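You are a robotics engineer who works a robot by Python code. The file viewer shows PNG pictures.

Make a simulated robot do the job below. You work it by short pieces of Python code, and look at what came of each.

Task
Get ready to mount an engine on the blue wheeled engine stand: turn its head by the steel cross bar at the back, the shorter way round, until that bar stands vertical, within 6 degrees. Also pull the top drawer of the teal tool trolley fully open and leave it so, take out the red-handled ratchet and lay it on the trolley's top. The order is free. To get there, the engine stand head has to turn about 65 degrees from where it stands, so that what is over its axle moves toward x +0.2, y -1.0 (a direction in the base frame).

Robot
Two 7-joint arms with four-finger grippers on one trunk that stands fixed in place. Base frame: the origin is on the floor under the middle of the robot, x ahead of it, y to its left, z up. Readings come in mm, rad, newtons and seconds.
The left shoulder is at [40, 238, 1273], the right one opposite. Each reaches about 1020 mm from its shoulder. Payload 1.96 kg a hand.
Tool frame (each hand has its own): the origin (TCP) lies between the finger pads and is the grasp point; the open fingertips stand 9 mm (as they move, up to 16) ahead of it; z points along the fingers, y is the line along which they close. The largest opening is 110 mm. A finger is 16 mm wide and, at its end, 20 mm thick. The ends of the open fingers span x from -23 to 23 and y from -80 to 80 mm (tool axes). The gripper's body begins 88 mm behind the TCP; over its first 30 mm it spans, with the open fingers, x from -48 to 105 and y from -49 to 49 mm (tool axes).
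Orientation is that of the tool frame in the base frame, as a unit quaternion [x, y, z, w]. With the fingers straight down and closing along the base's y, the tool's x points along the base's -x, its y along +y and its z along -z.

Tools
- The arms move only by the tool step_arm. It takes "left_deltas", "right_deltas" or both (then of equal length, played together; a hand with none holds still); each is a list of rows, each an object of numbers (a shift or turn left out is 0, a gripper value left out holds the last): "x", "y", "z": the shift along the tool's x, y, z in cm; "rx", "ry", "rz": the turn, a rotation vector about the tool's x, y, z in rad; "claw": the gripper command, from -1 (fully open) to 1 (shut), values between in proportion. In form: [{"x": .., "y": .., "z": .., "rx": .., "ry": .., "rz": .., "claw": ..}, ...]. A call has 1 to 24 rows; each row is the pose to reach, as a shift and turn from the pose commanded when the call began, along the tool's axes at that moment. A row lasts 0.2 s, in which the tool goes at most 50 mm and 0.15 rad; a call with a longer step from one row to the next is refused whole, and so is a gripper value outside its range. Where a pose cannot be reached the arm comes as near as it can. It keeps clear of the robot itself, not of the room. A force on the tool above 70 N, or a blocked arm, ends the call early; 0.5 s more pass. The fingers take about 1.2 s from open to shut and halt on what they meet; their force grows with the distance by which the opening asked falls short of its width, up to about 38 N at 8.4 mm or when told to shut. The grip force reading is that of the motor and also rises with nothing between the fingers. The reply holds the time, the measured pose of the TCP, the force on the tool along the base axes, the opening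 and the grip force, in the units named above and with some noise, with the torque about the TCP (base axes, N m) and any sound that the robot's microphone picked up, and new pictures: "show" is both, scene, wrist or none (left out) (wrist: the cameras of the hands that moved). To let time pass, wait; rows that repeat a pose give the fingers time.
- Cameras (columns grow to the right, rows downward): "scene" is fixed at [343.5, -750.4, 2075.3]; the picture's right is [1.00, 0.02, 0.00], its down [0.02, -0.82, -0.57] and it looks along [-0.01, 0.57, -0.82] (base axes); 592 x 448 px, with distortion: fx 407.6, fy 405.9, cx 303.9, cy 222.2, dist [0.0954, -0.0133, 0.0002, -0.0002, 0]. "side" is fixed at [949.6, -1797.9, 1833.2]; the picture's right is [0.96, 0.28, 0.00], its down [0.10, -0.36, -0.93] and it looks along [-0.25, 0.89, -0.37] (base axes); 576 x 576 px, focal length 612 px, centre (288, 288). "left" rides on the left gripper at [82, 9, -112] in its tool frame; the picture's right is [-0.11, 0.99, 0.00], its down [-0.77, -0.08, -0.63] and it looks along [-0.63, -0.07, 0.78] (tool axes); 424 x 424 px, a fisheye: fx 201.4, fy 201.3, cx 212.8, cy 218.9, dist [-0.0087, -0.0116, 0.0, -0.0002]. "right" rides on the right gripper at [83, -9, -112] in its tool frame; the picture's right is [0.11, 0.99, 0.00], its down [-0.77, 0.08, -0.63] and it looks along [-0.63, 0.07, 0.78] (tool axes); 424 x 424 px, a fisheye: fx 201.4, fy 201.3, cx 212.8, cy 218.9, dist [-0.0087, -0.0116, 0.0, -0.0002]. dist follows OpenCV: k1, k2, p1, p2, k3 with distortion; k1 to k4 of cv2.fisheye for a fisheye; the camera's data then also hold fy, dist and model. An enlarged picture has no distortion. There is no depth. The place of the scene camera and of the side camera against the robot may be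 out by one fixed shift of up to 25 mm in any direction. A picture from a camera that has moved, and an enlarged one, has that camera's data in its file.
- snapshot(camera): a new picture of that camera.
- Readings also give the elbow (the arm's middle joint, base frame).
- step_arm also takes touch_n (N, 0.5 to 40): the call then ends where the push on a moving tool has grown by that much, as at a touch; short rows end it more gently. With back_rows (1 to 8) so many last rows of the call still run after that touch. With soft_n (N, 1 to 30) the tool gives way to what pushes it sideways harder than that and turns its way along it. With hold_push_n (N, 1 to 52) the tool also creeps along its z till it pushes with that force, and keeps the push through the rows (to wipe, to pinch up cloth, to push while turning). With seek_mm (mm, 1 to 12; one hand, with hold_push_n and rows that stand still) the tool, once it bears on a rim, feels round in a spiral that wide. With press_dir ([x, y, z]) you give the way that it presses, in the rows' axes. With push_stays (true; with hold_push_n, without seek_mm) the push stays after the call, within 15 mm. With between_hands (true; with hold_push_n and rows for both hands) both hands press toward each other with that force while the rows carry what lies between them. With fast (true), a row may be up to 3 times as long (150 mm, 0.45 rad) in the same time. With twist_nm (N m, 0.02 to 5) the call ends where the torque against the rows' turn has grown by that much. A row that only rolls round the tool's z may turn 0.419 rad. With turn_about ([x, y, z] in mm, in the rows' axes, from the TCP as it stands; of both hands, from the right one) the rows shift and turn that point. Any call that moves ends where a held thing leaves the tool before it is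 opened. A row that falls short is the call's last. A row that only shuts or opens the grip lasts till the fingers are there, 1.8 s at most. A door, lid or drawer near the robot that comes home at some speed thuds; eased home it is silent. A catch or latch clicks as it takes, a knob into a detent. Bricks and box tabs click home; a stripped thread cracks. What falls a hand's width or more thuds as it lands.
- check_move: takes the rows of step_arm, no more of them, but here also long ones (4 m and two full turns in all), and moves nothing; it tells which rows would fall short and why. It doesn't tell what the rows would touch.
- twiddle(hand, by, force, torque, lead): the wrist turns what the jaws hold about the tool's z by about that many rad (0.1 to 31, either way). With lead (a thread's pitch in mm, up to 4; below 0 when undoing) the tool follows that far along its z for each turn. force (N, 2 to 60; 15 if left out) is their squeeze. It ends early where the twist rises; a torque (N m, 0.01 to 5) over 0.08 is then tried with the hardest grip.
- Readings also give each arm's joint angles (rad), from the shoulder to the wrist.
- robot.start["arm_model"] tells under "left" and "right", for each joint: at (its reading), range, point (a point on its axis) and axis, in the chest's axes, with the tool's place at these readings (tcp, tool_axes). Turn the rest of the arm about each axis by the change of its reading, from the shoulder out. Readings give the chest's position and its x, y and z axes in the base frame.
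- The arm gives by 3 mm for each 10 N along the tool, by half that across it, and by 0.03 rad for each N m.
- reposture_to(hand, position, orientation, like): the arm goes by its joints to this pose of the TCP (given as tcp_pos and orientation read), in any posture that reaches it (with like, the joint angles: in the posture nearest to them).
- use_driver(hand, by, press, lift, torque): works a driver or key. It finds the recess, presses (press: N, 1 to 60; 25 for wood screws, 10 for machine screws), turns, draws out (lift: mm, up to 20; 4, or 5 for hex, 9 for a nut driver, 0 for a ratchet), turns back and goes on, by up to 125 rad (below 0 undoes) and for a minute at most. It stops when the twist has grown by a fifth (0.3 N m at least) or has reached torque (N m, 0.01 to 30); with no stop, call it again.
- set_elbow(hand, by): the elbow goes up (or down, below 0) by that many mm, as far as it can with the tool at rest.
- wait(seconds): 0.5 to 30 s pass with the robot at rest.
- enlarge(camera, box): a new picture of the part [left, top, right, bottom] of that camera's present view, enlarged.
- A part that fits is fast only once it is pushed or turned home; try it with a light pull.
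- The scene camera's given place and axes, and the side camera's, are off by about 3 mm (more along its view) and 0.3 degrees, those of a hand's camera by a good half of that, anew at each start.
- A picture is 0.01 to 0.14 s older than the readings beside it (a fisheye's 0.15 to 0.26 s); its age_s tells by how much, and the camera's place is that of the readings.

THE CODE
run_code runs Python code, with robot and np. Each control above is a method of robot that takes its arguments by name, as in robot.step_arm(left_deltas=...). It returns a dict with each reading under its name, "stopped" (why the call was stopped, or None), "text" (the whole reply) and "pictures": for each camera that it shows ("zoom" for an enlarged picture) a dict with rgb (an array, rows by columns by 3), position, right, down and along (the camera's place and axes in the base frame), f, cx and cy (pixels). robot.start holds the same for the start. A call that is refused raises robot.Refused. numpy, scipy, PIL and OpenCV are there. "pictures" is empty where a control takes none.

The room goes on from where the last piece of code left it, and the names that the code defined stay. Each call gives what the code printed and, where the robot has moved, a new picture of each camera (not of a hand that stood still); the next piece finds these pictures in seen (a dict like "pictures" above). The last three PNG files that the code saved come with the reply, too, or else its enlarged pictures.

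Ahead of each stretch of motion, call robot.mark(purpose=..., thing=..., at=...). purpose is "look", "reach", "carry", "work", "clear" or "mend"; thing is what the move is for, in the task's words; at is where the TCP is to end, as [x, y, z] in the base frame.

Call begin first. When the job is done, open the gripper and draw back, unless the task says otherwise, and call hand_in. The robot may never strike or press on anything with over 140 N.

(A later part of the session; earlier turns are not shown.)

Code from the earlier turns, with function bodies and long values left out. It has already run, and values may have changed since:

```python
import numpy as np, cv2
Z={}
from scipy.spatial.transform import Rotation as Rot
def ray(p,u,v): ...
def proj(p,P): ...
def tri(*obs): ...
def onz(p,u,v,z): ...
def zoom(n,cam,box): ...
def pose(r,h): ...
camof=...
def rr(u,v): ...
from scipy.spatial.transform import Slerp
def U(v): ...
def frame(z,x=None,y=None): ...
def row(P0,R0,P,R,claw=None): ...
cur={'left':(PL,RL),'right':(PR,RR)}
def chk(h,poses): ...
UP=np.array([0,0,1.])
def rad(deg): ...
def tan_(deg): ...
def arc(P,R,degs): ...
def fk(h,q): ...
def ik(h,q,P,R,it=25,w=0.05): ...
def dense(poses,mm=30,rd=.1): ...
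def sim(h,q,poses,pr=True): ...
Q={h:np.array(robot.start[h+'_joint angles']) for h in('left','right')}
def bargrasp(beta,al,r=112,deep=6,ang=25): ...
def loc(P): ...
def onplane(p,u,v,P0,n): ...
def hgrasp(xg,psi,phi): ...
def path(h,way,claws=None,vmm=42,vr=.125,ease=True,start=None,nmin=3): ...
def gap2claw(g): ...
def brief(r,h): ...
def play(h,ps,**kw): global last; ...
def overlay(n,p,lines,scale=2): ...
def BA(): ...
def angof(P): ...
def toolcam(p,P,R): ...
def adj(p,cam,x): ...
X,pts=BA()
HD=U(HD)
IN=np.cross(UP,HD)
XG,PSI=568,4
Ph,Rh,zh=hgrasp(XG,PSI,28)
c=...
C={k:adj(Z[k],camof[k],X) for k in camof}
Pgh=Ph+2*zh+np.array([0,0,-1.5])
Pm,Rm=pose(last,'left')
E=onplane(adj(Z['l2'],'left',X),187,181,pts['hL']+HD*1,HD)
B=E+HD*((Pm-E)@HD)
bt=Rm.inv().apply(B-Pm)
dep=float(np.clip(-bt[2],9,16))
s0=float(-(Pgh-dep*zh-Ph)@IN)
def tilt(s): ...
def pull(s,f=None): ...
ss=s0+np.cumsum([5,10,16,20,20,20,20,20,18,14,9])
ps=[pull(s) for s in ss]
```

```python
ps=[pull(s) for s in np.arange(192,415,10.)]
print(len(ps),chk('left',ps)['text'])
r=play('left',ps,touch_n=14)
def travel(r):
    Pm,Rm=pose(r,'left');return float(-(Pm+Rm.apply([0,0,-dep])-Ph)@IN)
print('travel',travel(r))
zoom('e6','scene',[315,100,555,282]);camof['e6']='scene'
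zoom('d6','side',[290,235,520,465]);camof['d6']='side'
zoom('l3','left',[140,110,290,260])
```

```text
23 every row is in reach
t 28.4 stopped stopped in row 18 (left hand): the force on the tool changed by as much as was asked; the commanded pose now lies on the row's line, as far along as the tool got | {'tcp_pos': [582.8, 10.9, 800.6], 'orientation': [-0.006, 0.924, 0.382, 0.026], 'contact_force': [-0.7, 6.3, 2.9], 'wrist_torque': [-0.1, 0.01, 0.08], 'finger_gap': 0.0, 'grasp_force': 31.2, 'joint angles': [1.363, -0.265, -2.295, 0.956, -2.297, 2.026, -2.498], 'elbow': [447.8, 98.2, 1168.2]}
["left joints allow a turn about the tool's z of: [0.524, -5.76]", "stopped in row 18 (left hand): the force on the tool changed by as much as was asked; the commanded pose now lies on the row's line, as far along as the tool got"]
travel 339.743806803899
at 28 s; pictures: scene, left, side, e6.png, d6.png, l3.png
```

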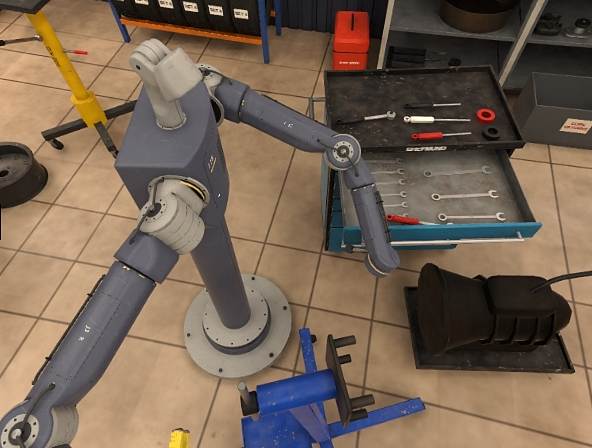

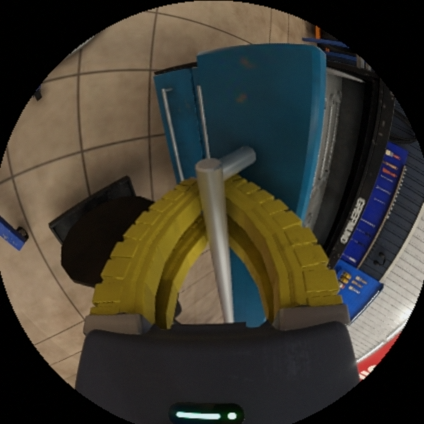

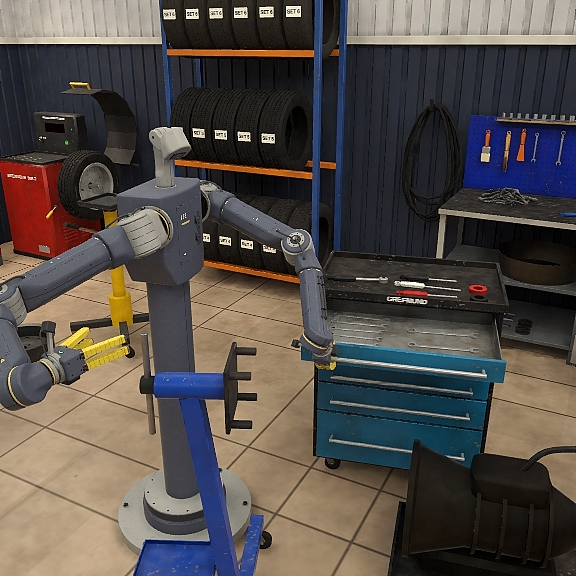

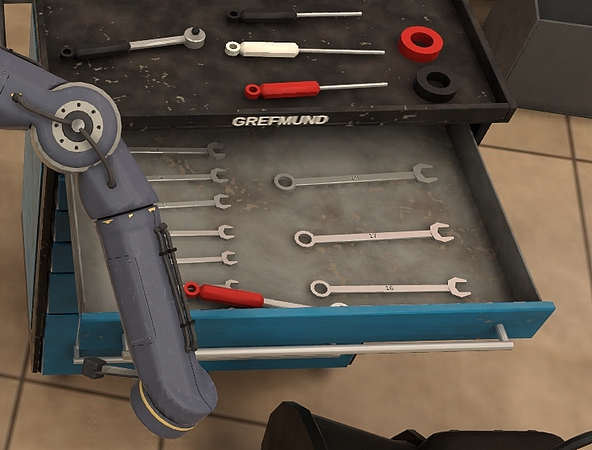

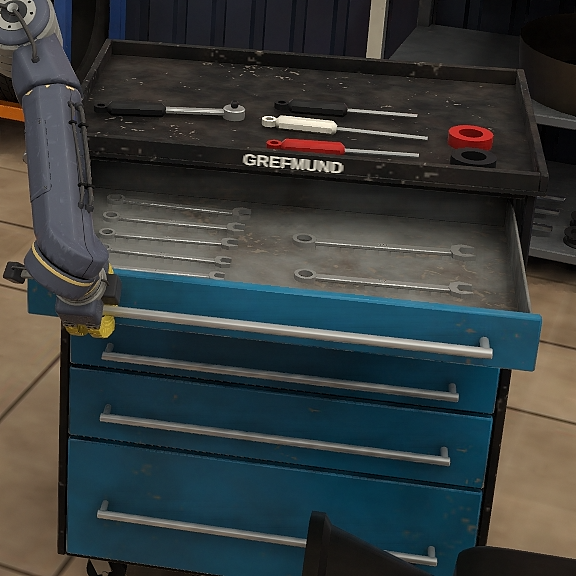

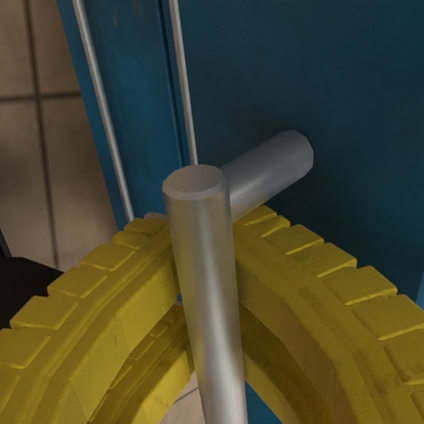

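```python
zoom('e7','scene',[375,190,465,245]);camof['e7']='scene'
C={k:adj(Z[k],camof[k],X) for k in camof}
print('handle right end',tri((C['e6'],511,345),(C['d6'],490,353)),pts['hR'])
print('wrench rings',tri((C['e6'],285,182),(C['d6'],303,239)),tri((C['e6'],304,238),(C['d6'],304,274)))
for n,uv in[('ring',(191,289)),('h0',(202,292)),('h1',(263,300)),('head',(338,309))]: print(n,onz(C['e6'],*uv,800))
print('front inner top edge',onz(C['e6'],240,310,852),onz(C['e6'],500,303,852))
Pm,Rm=pose(last,'left');zz=Rm.apply([0,0,1]);yy=Rm.apply([0,1,0])
rel=[(Pm-IN*a-zz*b+yy*c+UP*u,Rm,gap2claw(g)) for a,b,c,u,g in[(1,0,0,0,22),(4,0,0,0,22),(7,0,0,0,22),(9,0,0,0,22),(9,3,1,0,30),(9,10,2,0,30),(9,20,3,0,30),(9,32,4,6,30),(9,38,4,25,40),(9,40,4,50,50),(9,40,4,70,50)]]
print(chk('left',rel)['text'],rel[-1][0])
```

```text
handle right end (array([1092.58 ,   19.672,  813.998]), [1.1, 1.1]) [1079.172  358.435  815.181]
wrench rings (array([827.224, 346.03 , 788.519]), [1.2, 1.2]) (array([839.462, 231.188, 787.397]), [1.1, 1.1])
ring [649.603 122.912 800.   ]
h0 [665.534 117.6   800.   ]
h1 [754.93  104.099 800.   ]
head [863.762  89.2   800.   ]
front inner top edge [702.808  50.636 852.   ] [1075.007   67.069  852.   ]
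every row is in reach [581.263 -23.5   901.698]
at 28 s; pictures: scene, side, e7.png
```

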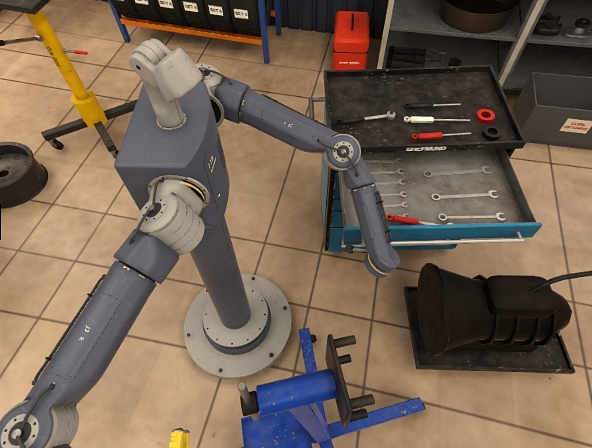

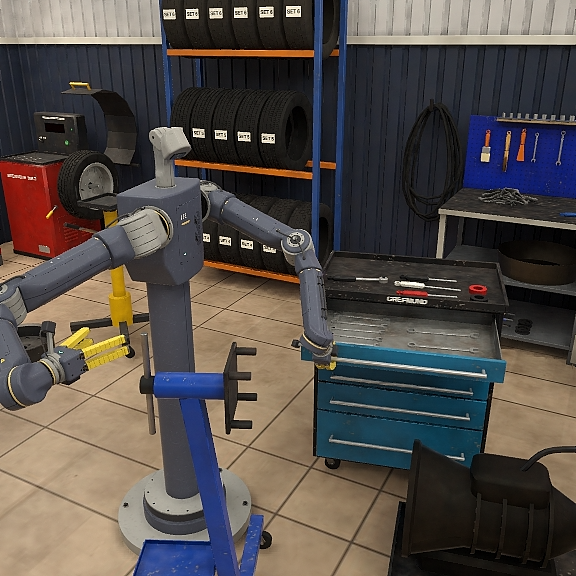

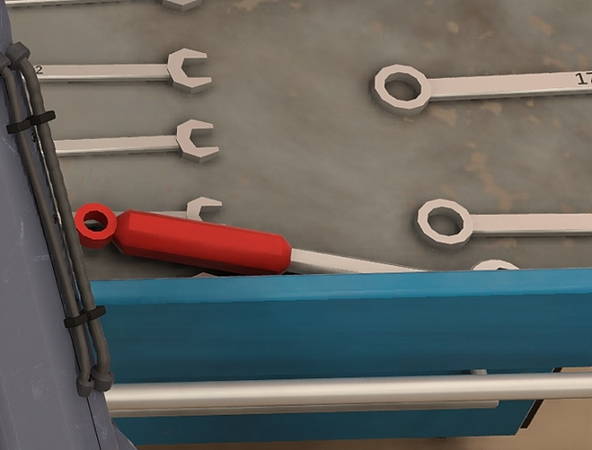

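```python
robot.mark(purpose='clear',thing='handle of the top drawer',at=[float(v) for v in rel[7][0]])
r=play('left',rel[:8])
zoom('l4','left',[140,110,290,260])
zoom('e8','scene',[315,100,555,282]);camof['e8']='scene'
```

```text
t 31.7 stopped None | {'tcp_pos': [579.5, -19.7, 833.4], 'orientation': [-0.003, 0.924, 0.38, 0.023], 'contact_force': [-0.2, 0.1, -0.1], 'wrist_torque': [0.01, -0.01, -0.01], 'finger_gap': 31.2, 'grasp_force': 3.9, 'joint angles': [1.398, -0.302, -2.241, 0.951, -2.334, 2.117, -2.559], 'elbow': [445.0, 83.5, 1182.5]}
["left joints allow a turn about the tool's z of: [0.524, -5.76]"]
off [-2.111 -1.848  1.357] 0.009227834442482884
at 32 s; pictures: scene, left, side, l4.png, e8.png
```

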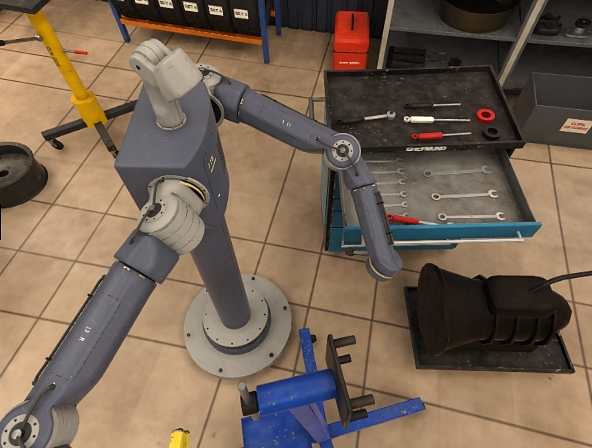

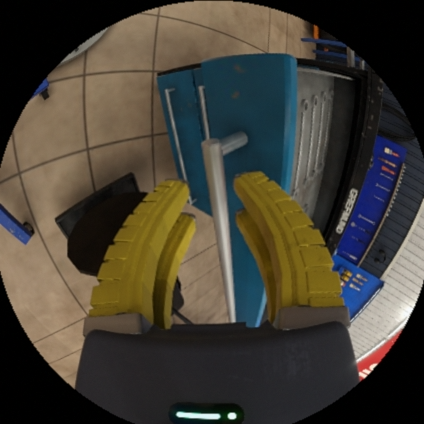

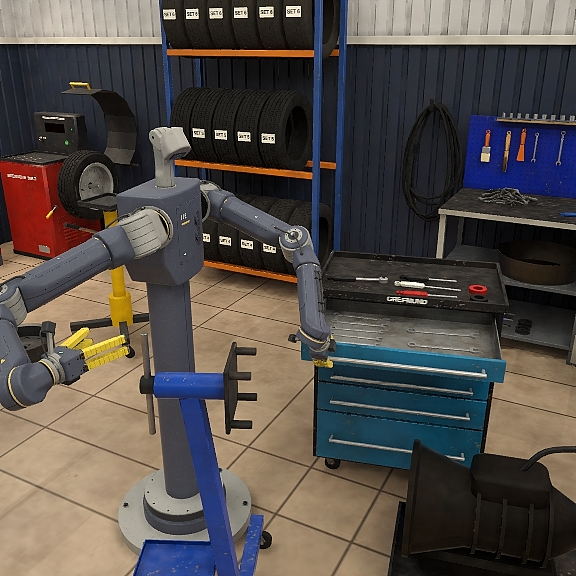

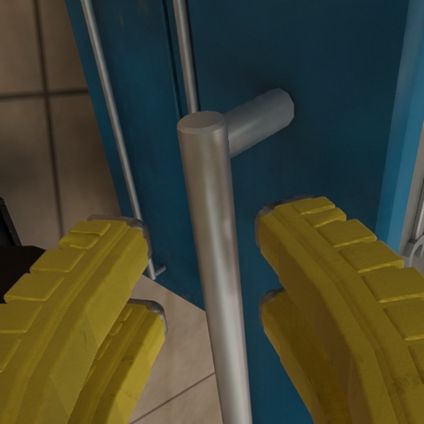

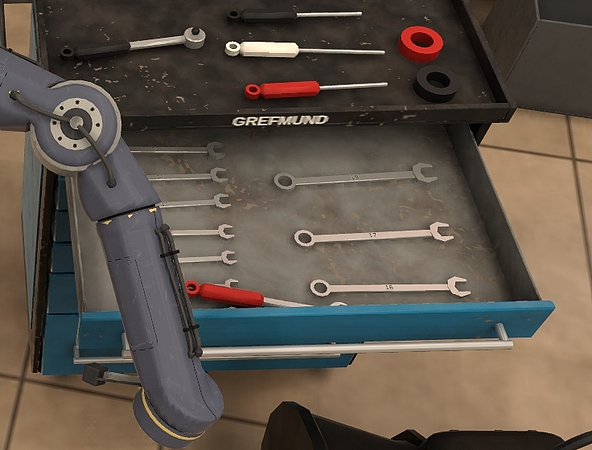

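```python
RD=U([0.988,-0.155,0]);RN=np.cross(UP,RD)
zr=U(-UP-np.tan(np.radians(8))*RN);Rr=frame(zr,x=-RD)
Pr=np.array([738,106.5,803.])
P0,R0=cur['left'];sl=Slerp([0,1],Rot.concatenate([R0,Rr]))
ps=path('left',[(P0+[15,8,62],sl(.2)),(np.array([670,60,918.]),sl(.65)),(Pr-zr*80,Rr)],claws=[gap2claw(31),gap2claw(31),gap2claw(44),gap2claw(44)],vmm=34,vr=.11)
c=chk('left',ps+[(Pr,Rr)])['text'];print(len(ps),c)
for p in ps: print(p[0],min((p[0]+p[1].apply([x,y,13]))[2] for x in(-23,23) for y in(-40,40)).round())
assert 'short' not in c
robot.mark(purpose='reach',thing='red-handled ratchet',at=[float(v) for v in Pr])
r=play('left',ps)
zoom('l5','left',[110,110,320,320]);camof['l5']='left'
zoom('e9','scene',[365,180,465,256]);camof['e9']='scene'
overlay('l5',Z['l5'],[],2)
```

```text
11 left hand would fall short: row 11, 12 (row 11: joint 7 at its end (1 is at the shoulder); short by 6.0 mm and 0.017 rad; another posture of the arm reaches the last pose)
[583.139 -17.555 844.898] 807.0
[587.614 -15.351 870.301] 834.0
[597.181  -9.5   894.634] 861.0
[611.289   2.306 904.569] 874.0
[629.519  20.382 911.847] 884.0
[649.779  40.836 916.412] 892.0
[670.292  60.259 917.999] 898.0
[691.146  78.248 913.419] 897.0
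[713.337  96.533 901.525] 888.0
[731.036 110.669 888.971] 872.0
[739.726 117.499 882.221] 864.0
Traceback (most recent call last):
  File "code28", line 9, in <module>
    assert 'short' not in c
           ^^^^^^^^^^^^^^^^
AssertionError
at 32 s; pictures: scene, side
```

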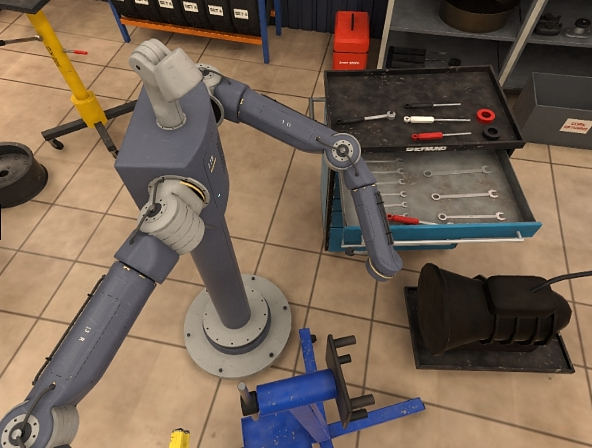

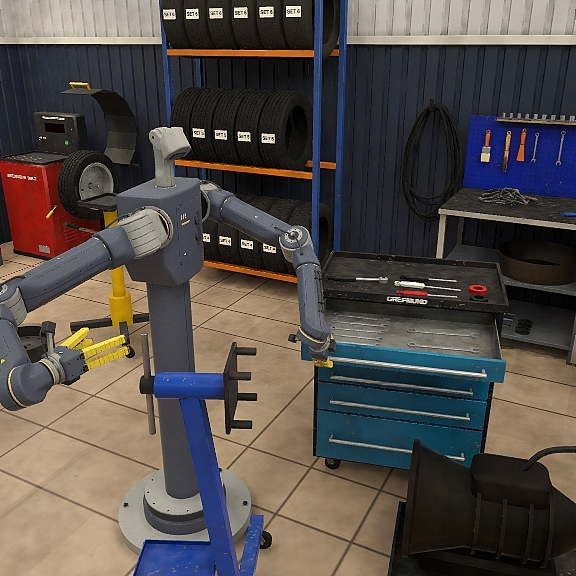

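```python
def rgrasp(roll,pitch,yaw=0,s=-1):
    d=Rot.from_rotvec(UP*np.radians(yaw)).apply(RD);n=np.cross(UP,d)
    z=U(-UP-np.tan(np.radians(roll))*n+np.tan(np.radians(pitch))*d);return frame(z,x=s*d),z
for roll in(8,4,0):
  for pitch in(-5,0,6):
    for yaw in(0,5):
        R,z=rgrasp(roll,pitch,yaw);sl=Slerp([0,1],Rot.concatenate([R0,R]))
        w=[(P0+[15,8,62],sl(.2)),(np.array([670,60,918.]),sl(.65)),(Pr-z*80,R),(Pr,R),(Pr+[0,20,150],R)]
        Rp=Rot.from_rotvec(UP*np.radians(14))*R
        w+=[(np.array([570,450,980.]),Rp),(np.array([570,450,905.]),Rp)]
        print(roll,pitch,yaw,chk('left',w)['text'][:150])
R,z=rgrasp(8,0);sim('left',Q['left'],[(Pr-z*80,R),(Pr,R),(np.array([570,450,905.]),Rot.from_rotvec(UP*np.radians(14))*R)])
```

```text
8 -5 0 left hand would fall short: row 3, 4, 5, 6, 7 (row 3: joint 7 at its end (1 is at the shoulder); short by 33.0 mm and 0.105 rad; another posture of th
8 -5 5 left hand would fall short: row 3, 4, 5 (row 3: joint 7 at its end (1 is at the shoulder); short by 18.0 mm and 0.052 rad; another posture of the arm 
8 0 0 left hand would fall short: row 3, 4, 5 (row 3: joint 7 at its end (1 is at the shoulder); short by 7.0 mm and 0.017 rad; another posture of the arm r
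8 0 5 every row is in reach
8 6 0 every row is in reach
8 6 5 every row is in reach
4 -5 0 left hand would fall short: row 3, 4, 5, 6 (row 3: joint 7 at its end (1 is at the shoulder); short by 27.0 mm and 0.087 rad; another posture of the a
4 -5 5 left hand would fall short: row 3, 4, 5 (row 3: joint 7 at its end (1 is at the shoulder); short by 15.0 mm and 0.052 rad; another posture of the arm 
4 0 0 left hand would fall short: row 4 (row 4: joint 7 at its end (1 is at the shoulder); short by 56.0 mm and 0.0 rad; another posture of the arm reaches 
4 0 5 every row is in reach
4 6 0 every row is in reach
4 6 5 every row is in reach
0 -5 0 left hand would fall short: row 3, 4, 5, 6 (row 3: joint 7 at its end (1 is at the shoulder); short by 20.0 mm and 0.052 rad; another posture of the a
0 -5 5 left hand would fall short: row 3, 4, 5 (row 3: joint 7 at its end (1 is at the shoulder); short by 9.0 mm and 0.035 rad; another posture of the arm r
0 0 0 every row is in reach
0 0 5 every row is in reach
0 6 0 every row is in reach
0 6 5 every row is in reach
   [ 1.45  0.28 -1.84  0.96 -1.77  1.41 -3.  ] el [ 470.  330. 1211.] wr [ 745.  149. 1108.] err 0.058
   [ 1.37  0.19 -1.96  0.8  -1.62  1.26 -3.  ] el [ 469.  291. 1171.] wr [ 743.  138. 1029.] err 0.095
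   [ 1.61  1.07 -2.01  1.61 -1.79  1.28 -2.93] el [ 278.  612. 1267.] wr [ 567.  482. 1131.] err 0.022
at 32 s; pictures: scene, side
```

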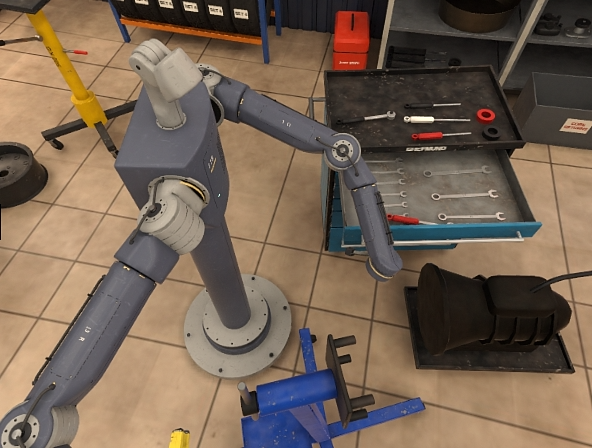

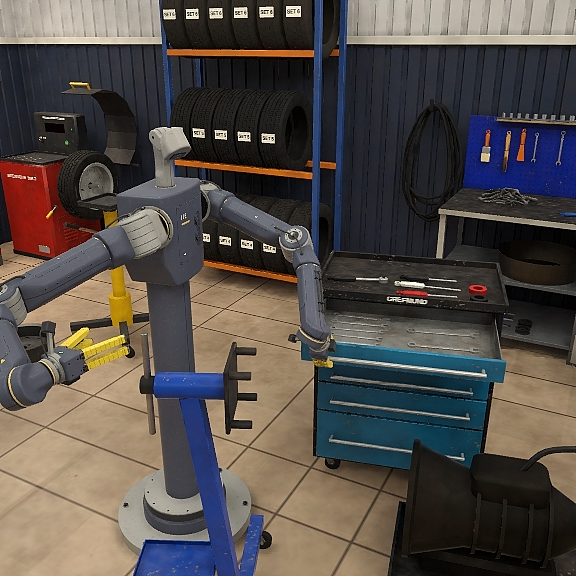

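```python
Rr,zr=rgrasp(4,6);sl=Slerp([0,1],Rot.concatenate([R0,Rr]))
ps=path('left',[(P0+[15,8,62],sl(.2)),(np.array([670,60,918.]),sl(.65)),(Pr-zr*80,Rr)],claws=[gap2claw(31),gap2claw(31),gap2claw(42),gap2claw(42)],vmm=34,vr=.11)
c=chk('left',ps+[(Pr,Rr)])['text'];print(len(ps),c)
assert 'short' not in c
robot.mark(purpose='reach',thing='red-handled ratchet',at=[float(v) for v in Pr])
r=play('left',ps)
zoom('l5','left',[120,90,310,280]);camof['l5']='left'
zoom('e9','scene',[365,180,465,256]);camof['e9']='scene'
overlay('l5',Z['l5'],[],2)
```

```text
11 every row is in reach
t 34.4 stopped None | {'tcp_pos': [731.4, 110.3, 880.5], 'orientation': [0.078, 0.995, -0.038, 0.048], 'contact_force': [0.7, 0.2, -0.8], 'wrist_torque': [0.02, 0.0, 0.03], 'finger_gap': 40.2, 'grasp_force': 3.4, 'joint angles': [1.377, 0.335, -1.674, 1.138, -2.094, 1.449, -2.889], 'elbow': [457.4, 353.8, 1187.5]}
["left joints allow a turn about the tool's z of: [0.175, -6.283]"]
off [ 0.781 -2.976 -1.87 ] 0.005441661862461164
at 34 s; pictures: scene, left, side, e9.png, l5.png
```

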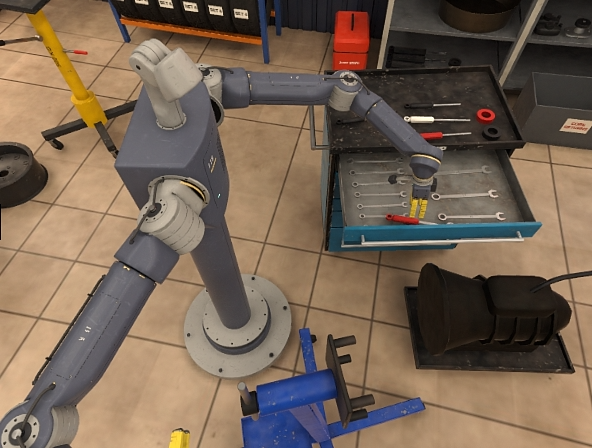

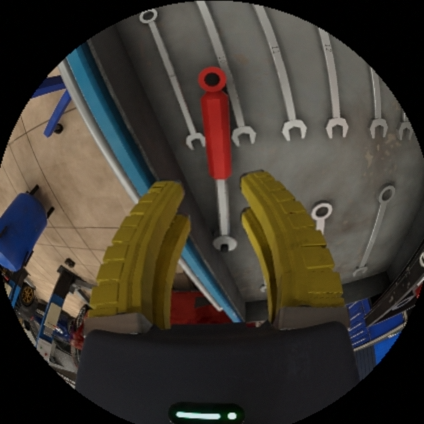

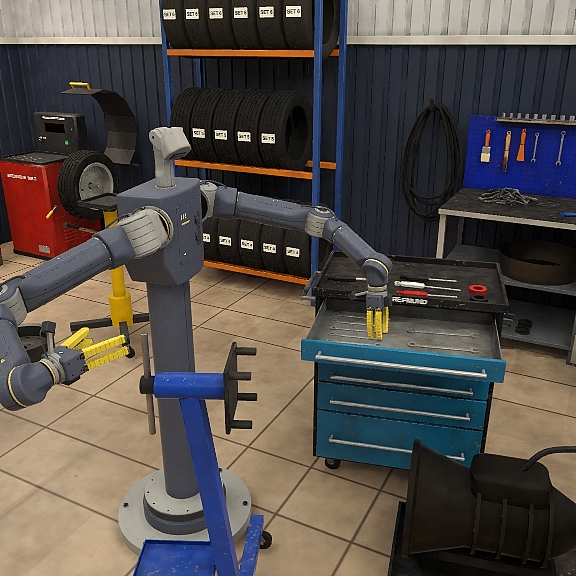

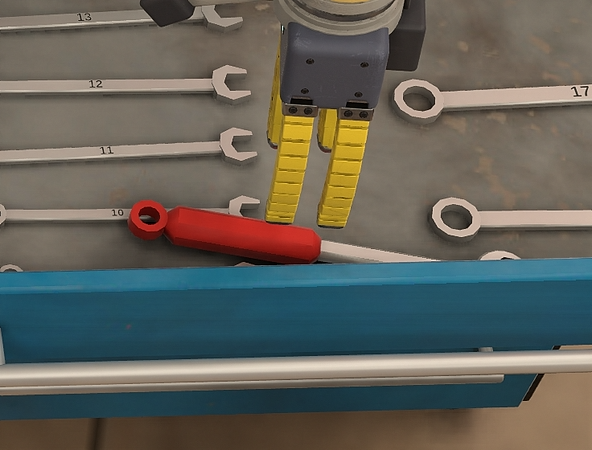

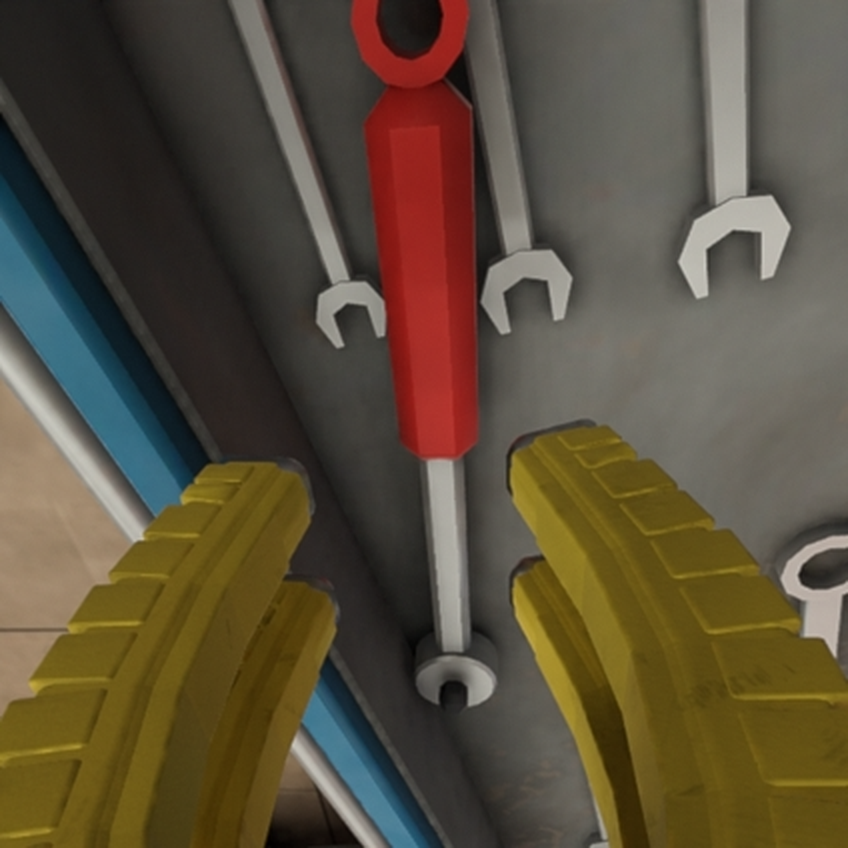

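```python
Z['L5']=seen['left'];camof['L5']='left'
C={k:adj(Z[k],camof[k],X) for k in camof}
def l5(u,v): return (C['l5'],u/2-.25,v/2-.25)
print('ring top',tri((C['L5'],212,79),(C['e9'],146,213)),tri(l5(410,12),(C['e9'],146,213)))
print('grip end top',tri(l5(441,450),(C['e9'],313,234)))
print('grip start top',tri(l5(414,127),(C['e9'],178,213)))
print('w10 tip+',tri(l5(560,319),(C['e9'],256,198)),'w11 tips',tri(l5(768,279),(C['e9'],253,132)),tri(l5(701,296),(C['e9'],257,154)))
for z in(796,800,804):
    print(z,'axis pts',onz(*l5(418,125),z),onz(*l5(439,440),z),onz(*l5(454,645),z),'width',np.linalg.norm(onz(*l5(384,290),z)-onz(*l5(477,290),z)),'shaft',np.linalg.norm(onz(*l5(422,480),z)-onz(*l5(465,480),z)))
print('head top',onz(*l5(456,680),806),onz(*l5(454,703),816))
print('floor/front edge',onz(*l5(125,20),785),onz(*l5(300,440),785),onz(*l5(410,670),785))
print('front top inner',onz(*l5(0,60),852),onz(*l5(220,440),852),'blue edge',onz(*l5(0,120),852),onz(*l5(200,450),852))
```

```text
ring top (array([650.33 , 126.093, 802.32 ]), [1.7, 1.7]) (array([650.186, 126.378, 801.958]), [1.5, 1.5])
grip end top (array([750.4  , 108.906, 806.055]), [0.1, 0.1])
grip start top (array([668.463, 122.56 , 808.047]), [1.1, 1.1])
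w10 tip+ (array([724.484, 147.932, 790.67 ]), [1.5, 1.5]) w11 tips (array([729.197, 202.707, 787.618]), [0.5, 0.5]) (array([730.215, 186.187, 785.931]), [0.7, 0.7])
796 axis pts [671.499 122.123 796.   ] [753.095 107.332 796.   ] [849.151  90.477 796.   ] width 24.694805390278482 shaft 14.08166314730215
800 axis pts [670.819 122.528 800.   ] [750.664 108.054 800.   ] [844.66  91.56 800.  ] width 24.165109040452418 shaft 13.779615593141518
804 axis pts [670.139 122.933 804.   ] [748.234 108.776 804.   ] [840.169  92.644 804.   ] width 23.635412690626342 shaft 13.477568038980886
head top [859.509  89.164 806.   ] [861.521  88.046 816.   ]
floor/front edge [637.523  62.001 785.   ] [749.31  59.92 785.  ] [874.571  64.004 785.   ]
front top inner [637.458  66.96  852.   ] [708.08   69.761 852.   ] blue edge [644.137  61.61  852.   ] [709.448  64.044 852.   ]
at 34 s; pictures: none, as the robot has not moved
```

```python
Pm,Rm=pose(last,'left')
tc=toolcam(C['l5'],Pm,Rm);tr=toolcam(C['L5'],Pm,Rm);PX=(np.array([22.5,0,0]),np.array([1.,0,0]))
for uv in[(312,500),(295,462),(207,463),(182,490),(150,515),(110,565),(70,630),(30,680),(0,745),(508,470),(520,436),(590,420),(636,450),(672,480),(712,520),(760,570),(810,640),(848,700)]: print(uv,onplane(tc,uv[0]/2,uv[1]/2,*PX)[1:])
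for uv in[(108,252),(97,282),(90,312)]: print(uv,onplane(tr,*uv,*PX)[1:])
RD=U([0.984,-0.177,0]);RN=np.cross(UP,RD);RA=np.array([752.5,107.5,797.])
for roll in(3,5,7):
  for pitch in(0,2,3,4):
    for yaw in(0,2):
        R,z=rgrasp(roll,pitch,yaw);P=RA-RD*17+RN*4+UP*5
        print(roll,pitch,yaw,chk('left',[(P-z*50,R),(P,R),(P-UP*4,R),(P+[0,10,70],R)])['text'][:120])
zoom('d7','side',[350,290,410,350]);camof['d7']='side'
overlay('d7',adj(Z['d7'],'side',X),[Pm+Rm.apply([-22.5,y,z]) for y in(-38,-20,20,38) for z in(0,13)],2)
```

```text
(312, 500) [-16.027  -5.46 ]
(295, 462) [-21.209   9.772]
(207, 463) [-39.72   12.939]
(182, 490) [-42.138   2.659]
(150, 515) [-45.888  -5.595]
(110, 565) [-48.077 -20.58 ]
(70, 630) [-48.457 -36.597]
(30, 680) [-50.064 -46.583]
(0, 745) [-48.854 -57.746]
(508, 470) [19.335 -1.109]
(520, 436) [23.016 11.78 ]
(590, 420) [37.251 15.809]
(636, 450) [42.77   1.921]
(672, 480) [45.89  -9.574]
(712, 520) [ 48.266 -22.33 ]
(760, 570) [ 50.455 -35.421]
(810, 640) [ 50.954 -49.751]
(848, 700) [ 50.799 -59.555]
(108, 252) [-49.265 -53.988]
(97, 282) [-48.269 -71.928]
(90, 312) [-46.232 -86.814]
3 0 0 left hand would fall short: row 1, 2, 3 (row 1: joint 7 at its end (1 is at the shoulder); short by 4.0 mm and 0.017 rad
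3 0 2 left hand would fall short: row 2, 3 (row 2: joint 7 at its end (1 is at the shoulder); short by 10.0 mm and 0.0 rad; an
3 2 0 every row is in reach
3 2 2 every row is in reach
3 3 0 every row is in reach
3 3 2 every row is in reach
3 4 0 every row is in reach
3 4 2 every row is in reach
5 0 0 left hand would fall short: row 1, 2, 3, 4 (row 1: joint 7 at its end (1 is at the shoulder); short by 6.0 mm and 0.017 
5 0 2 left hand would fall short: row 2, 3 (row 2: joint 7 at its end (1 is at the shoulder); short by 47.0 mm and 0.0 rad; an
5 2 0 left hand would fall short: row 2, 3 (row 2: joint 7 at its end (1 is at the shoulder); short by 9.0 mm and 0.0 rad; ano
5 2 2 every row is in reach
5 3 0 every row is in reach
5 3 2 every row is in reach
5 4 0 every row is in reach
5 4 2 every row is in reach
7 0 0 left hand would fall short: row 1, 2, 3, 4 (row 1: joint 7 at its end (1 is at the shoulder); short by 8.0 mm and 0.035 
7 0 2 left hand would fall short: row 1, 2, 3, 4 (row 1: joint 7 at its end (1 is at the shoulder); short by 5.0 mm and 0.017 
7 2 0 left hand would fall short: row 2, 3, 4 (row 2: joint 7 at its end (1 is at the shoulder); short by 50.0 mm and 0.0 rad;
7 2 2 every row is in reach
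7 3 0 left hand would fall short: row 2, 3 (row 2: joint 7 at its end (1 is at the shoulder); short by 6.0 mm and 0.0 rad; ano
7 3 2 every row is in reach
7 4 0 every row is in reach
7 4 2 every row is in reach
at 34 s; pictures: scene, side, d7.png
```

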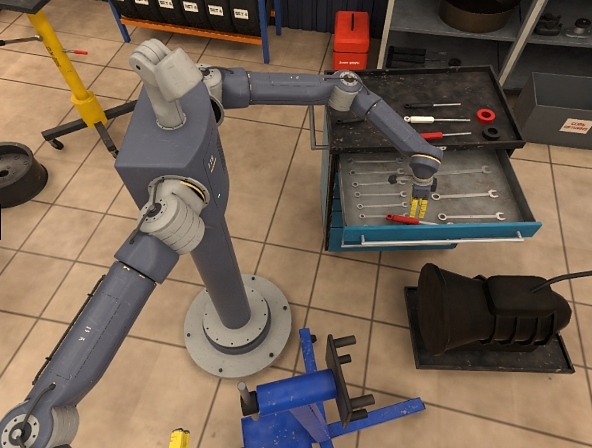

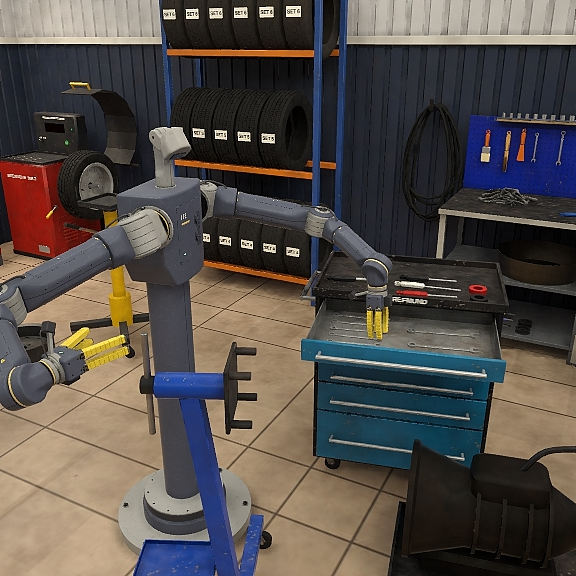

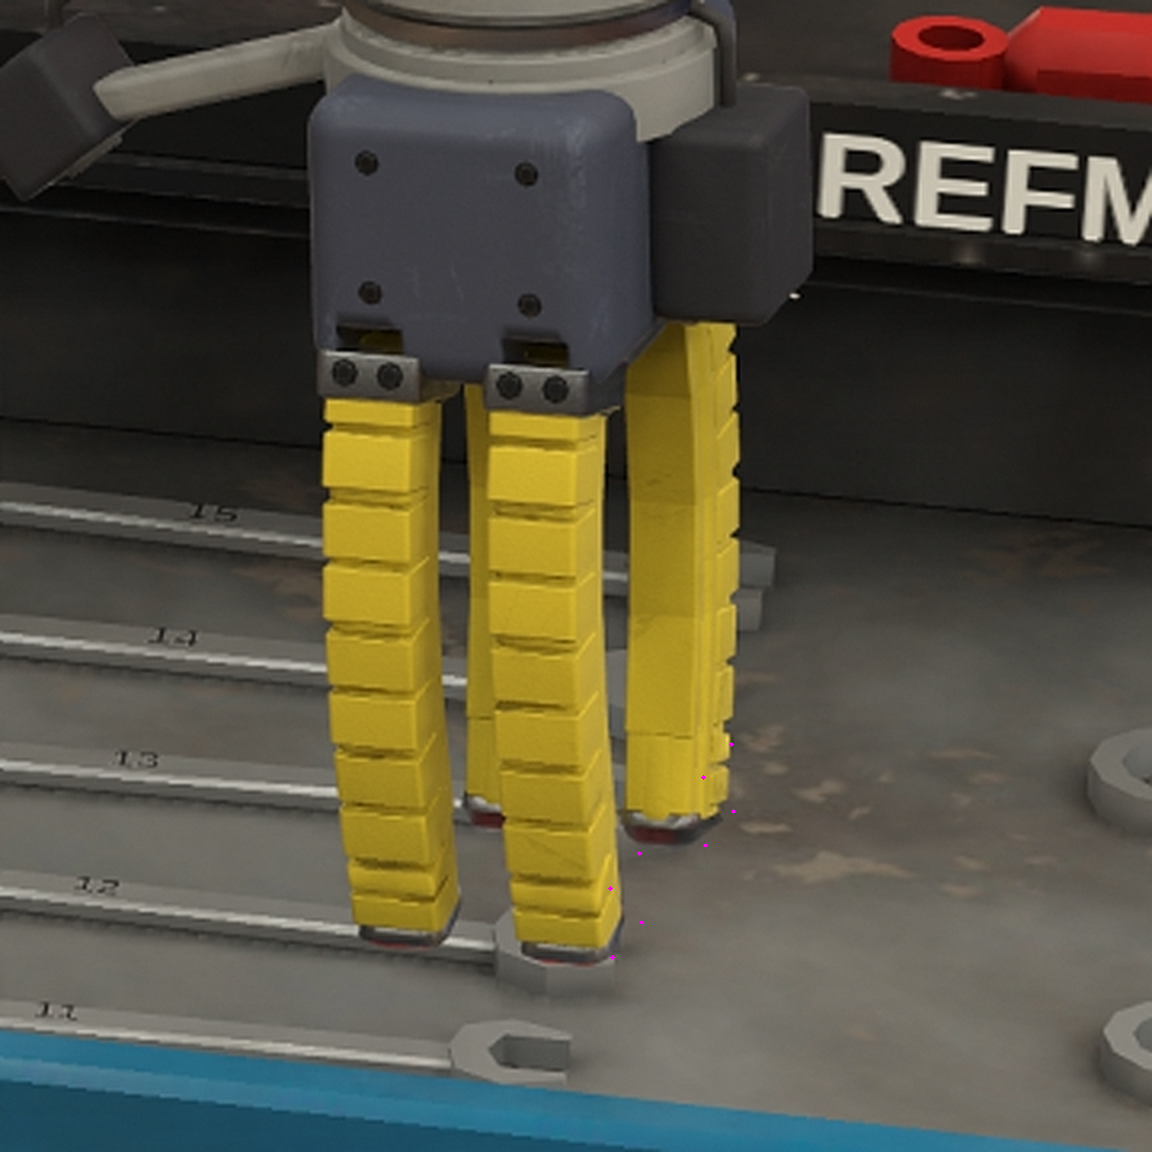

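```python
cur['left']=pose(last,'left')
Rr,zr=rgrasp(3.5,2.5,1.5);Pr=RA-RD*21+RN*3+UP*6.5
ps=path('left',[(Pr-zr*28+RN*1.5,Rr)],vmm=22)
c=chk('left',ps+[(Pr,Rr)])['text'];print(Pr,len(ps),c)
assert 'short' not in c
robot.mark(purpose='reach',thing='red-handled ratchet',at=[float(v) for v in Pr])
r=play('left',ps)
if not r['stopped'] and np.linalg.norm(r['left_contact_force'])<4:
    r=play('left',path('left',[(Pr,Rr)],vmm=5,ease=False),touch_n=4)
zoom('l6','left',[140,110,290,260]);camof['l6']='left'
zoom('e10','scene',[375,190,455,250]);camof['e10']='scene'
overlay('l6',Z['l6'],[],2)
```

```text
[732.363 114.17  803.5  ] 4 every row is in reach
t 35.6 stopped None | {'tcp_pos': [730.7, 117.5, 833.3], 'orientation': [0.073, 0.997, -0.032, 0.018], 'contact_force': [0.0, 0.1, -0.2], 'wrist_torque': [0.0, -0.04, 0.0], 'finger_gap': 40.2, 'grasp_force': 3.5, 'joint angles': [1.311, 0.286, -1.667, 0.997, -2.08, 1.454, -2.976], 'elbow': [457.2, 328.1, 1156.9]}
["left joints allow a turn about the tool's z of: [0.0, -6.283]"]
off [-0.982 -0.019  1.879] 0.0051132464385201925
t 37.1 stopped None | {'tcp_pos': [731.1, 116.4, 804.7], 'orientation': [0.073, 0.997, -0.032, 0.018], 'contact_force': [0.0, 0.1, 1.4], 'wrist_torque': [0.01, -0.02, -0.02], 'finger_gap': 40.2, 'grasp_force': 3.6, 'joint angles': [1.272, 0.257, -1.669, 0.932, -2.077, 1.414, -2.991], 'elbow': [454.0, 316.5, 1141.5]}
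["left joints allow a turn about the tool's z of: [0.0, -6.283]"]
off [-1.263  2.23   1.2  ] 0.0051132464385201925
at 37 s; pictures: scene, left, side, e10.png, l6.png
```

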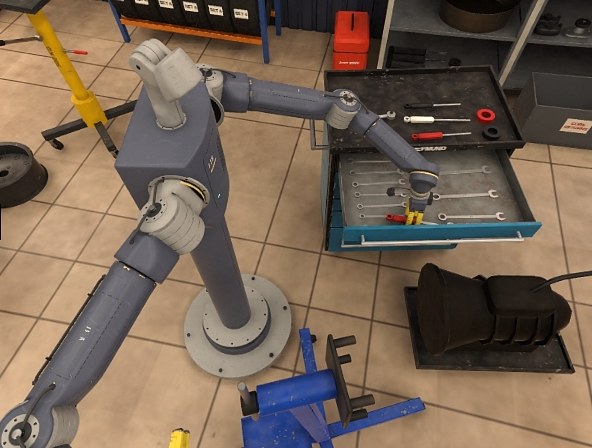

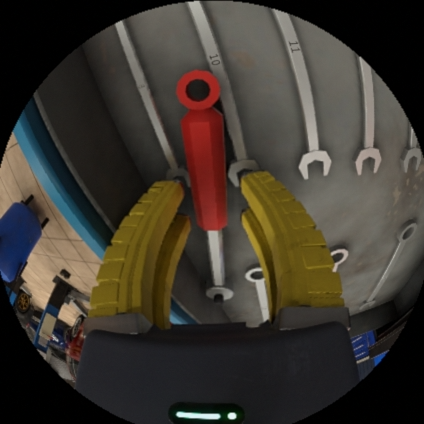

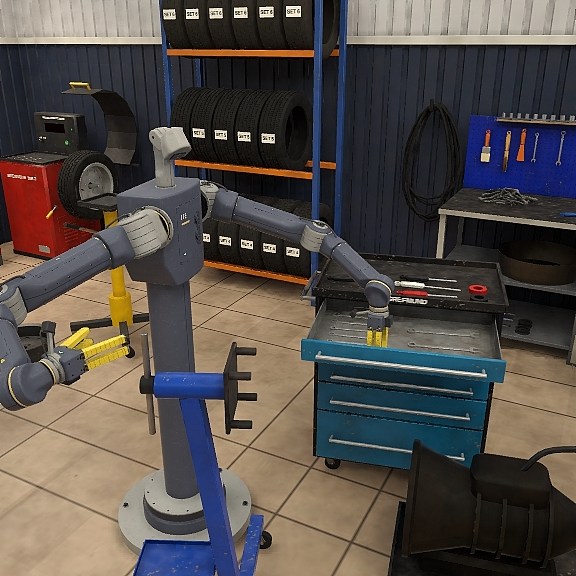

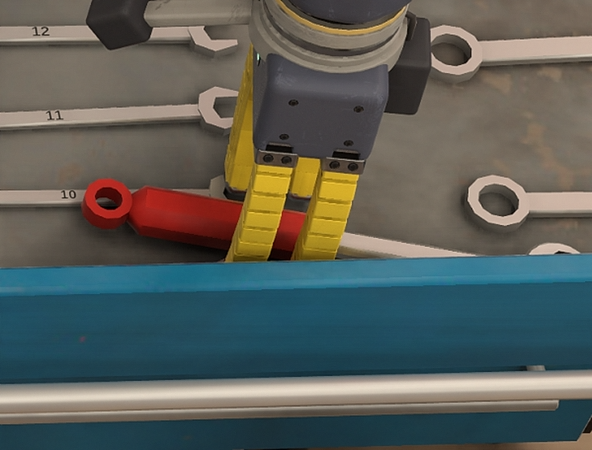

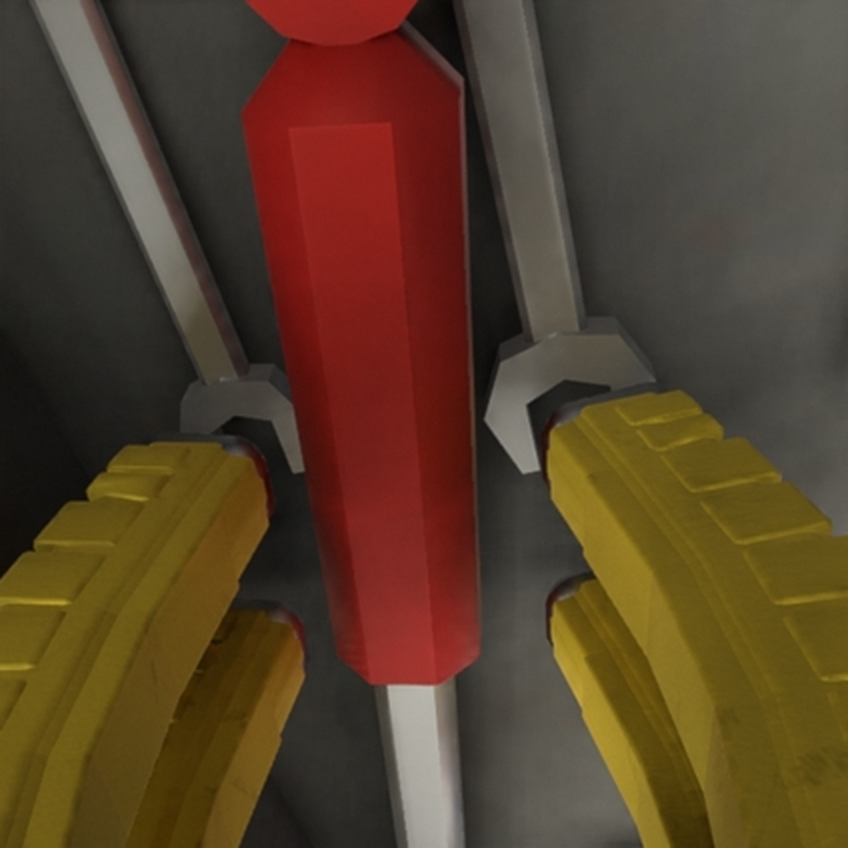

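```python
Pr2=Pr-RN*2
r=play('left',[(Pr-RN*1,Rr,gap2claw(30)),(Pr2,Rr,gap2claw(22)),(Pr2,Rr,gap2claw(13))])
zoom('l7','left',[140,110,290,260]);camof['l7']='left'
zoom('e11','scene',[375,190,455,250]);camof['e11']='scene'
overlay('l7',Z['l7'],[],2)
```

```text
t 38.8 stopped None | {'tcp_pos': [731.3, 112.8, 804.7], 'orientation': [0.074, 0.996, -0.035, 0.019], 'contact_force': [0.5, -0.3, -0.1], 'wrist_torque': [0.06, 0.02, -0.04], 'finger_gap': 20.5, 'grasp_force': 29.9, 'joint angles': [1.271, 0.255, -1.667, 0.934, -2.077, 1.408, -2.988], 'elbow': [453.6, 318.5, 1138.6]}
["left joints allow a turn about the tool's z of: [0.0, -6.283]"]
off [-0.709  0.598  1.2  ] 0.006272952262461265
at 39 s; pictures: scene, left, side, e11.png, l7.png
```

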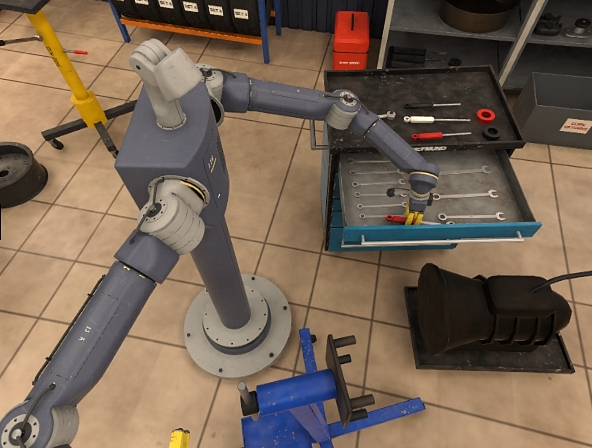

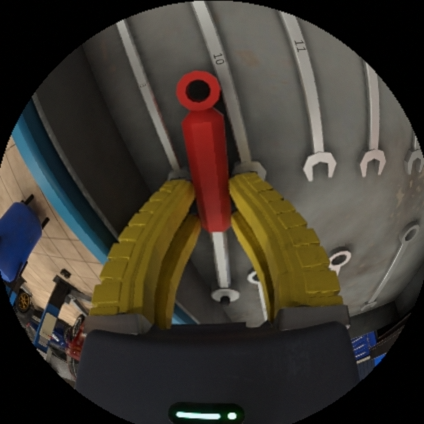

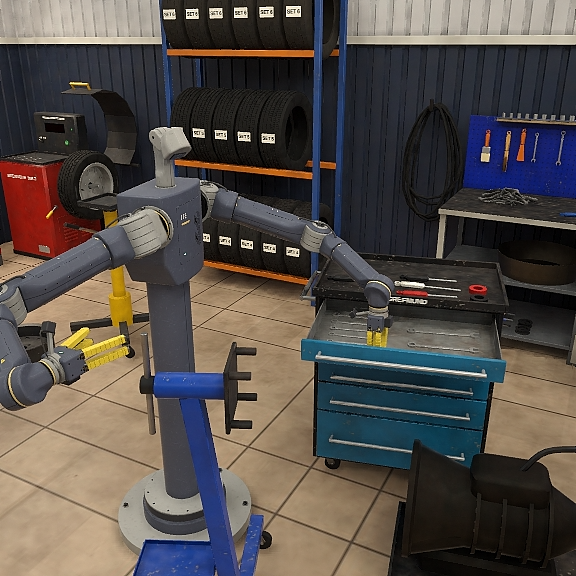

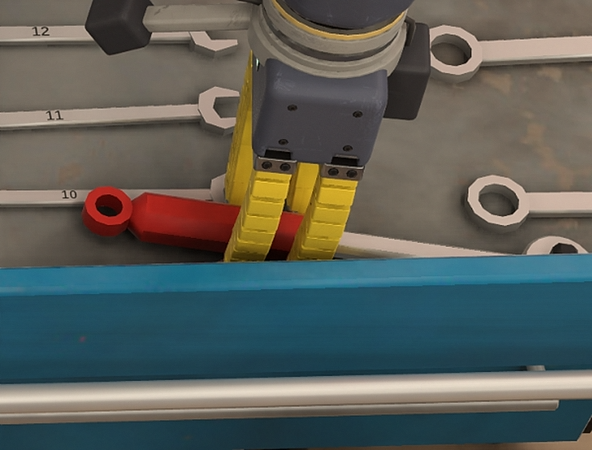

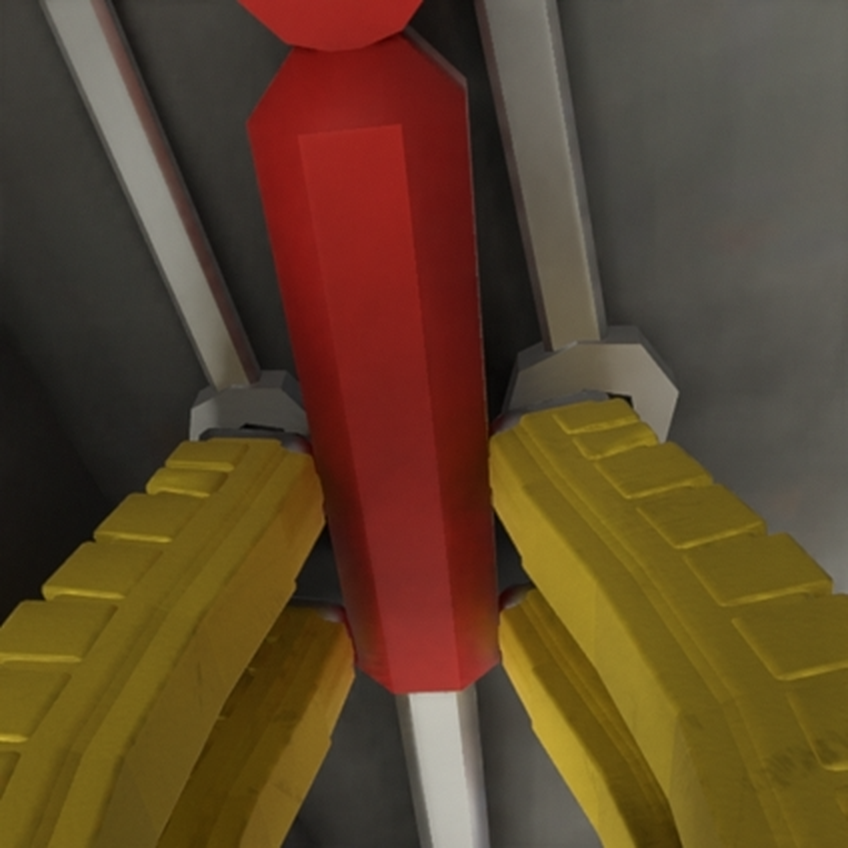

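```python
C={k:adj(Z[k],camof[k],X) for k in camof}
Pgr,Rgr=pose(last,'left')
robot.mark(purpose='carry',thing='red-handled ratchet',at=[572.,455.,907.])
ps=path('left',[(Pr2+[-4,10,45],Rr)],vmm=20)
print(chk('left',ps)['text'])
r=play('left',ps)
zoom('l8','left',[140,110,290,260]);camof['l8']='left'
zoom('e12','scene',[370,175,470,250]);camof['e12']='scene'
zoom('d8','side',[340,285,430,375]);camof['d8']='side'
```

```text
every row is in reach
t 40.1 stopped None | {'tcp_pos': [727.2, 123.8, 848.9], 'orientation': [0.074, 0.997, -0.034, 0.017], 'contact_force': [-0.3, 0.1, -3.7], 'wrist_torque': [0.0, 0.1, -0.02], 'finger_gap': 20.5, 'grasp_force': 26.5, 'joint angles': [1.339, 0.316, -1.681, 1.052, -2.068, 1.466, -2.96], 'elbow': [454.2, 343.2, 1168.4]}
["left joints allow a turn about the tool's z of: [0.0, -6.283]"]
off [-0.809  1.598  0.4  ] 0.006516746568625813
at 40 s; pictures: scene, left, side, l8.png, e12.png, d8.png
```

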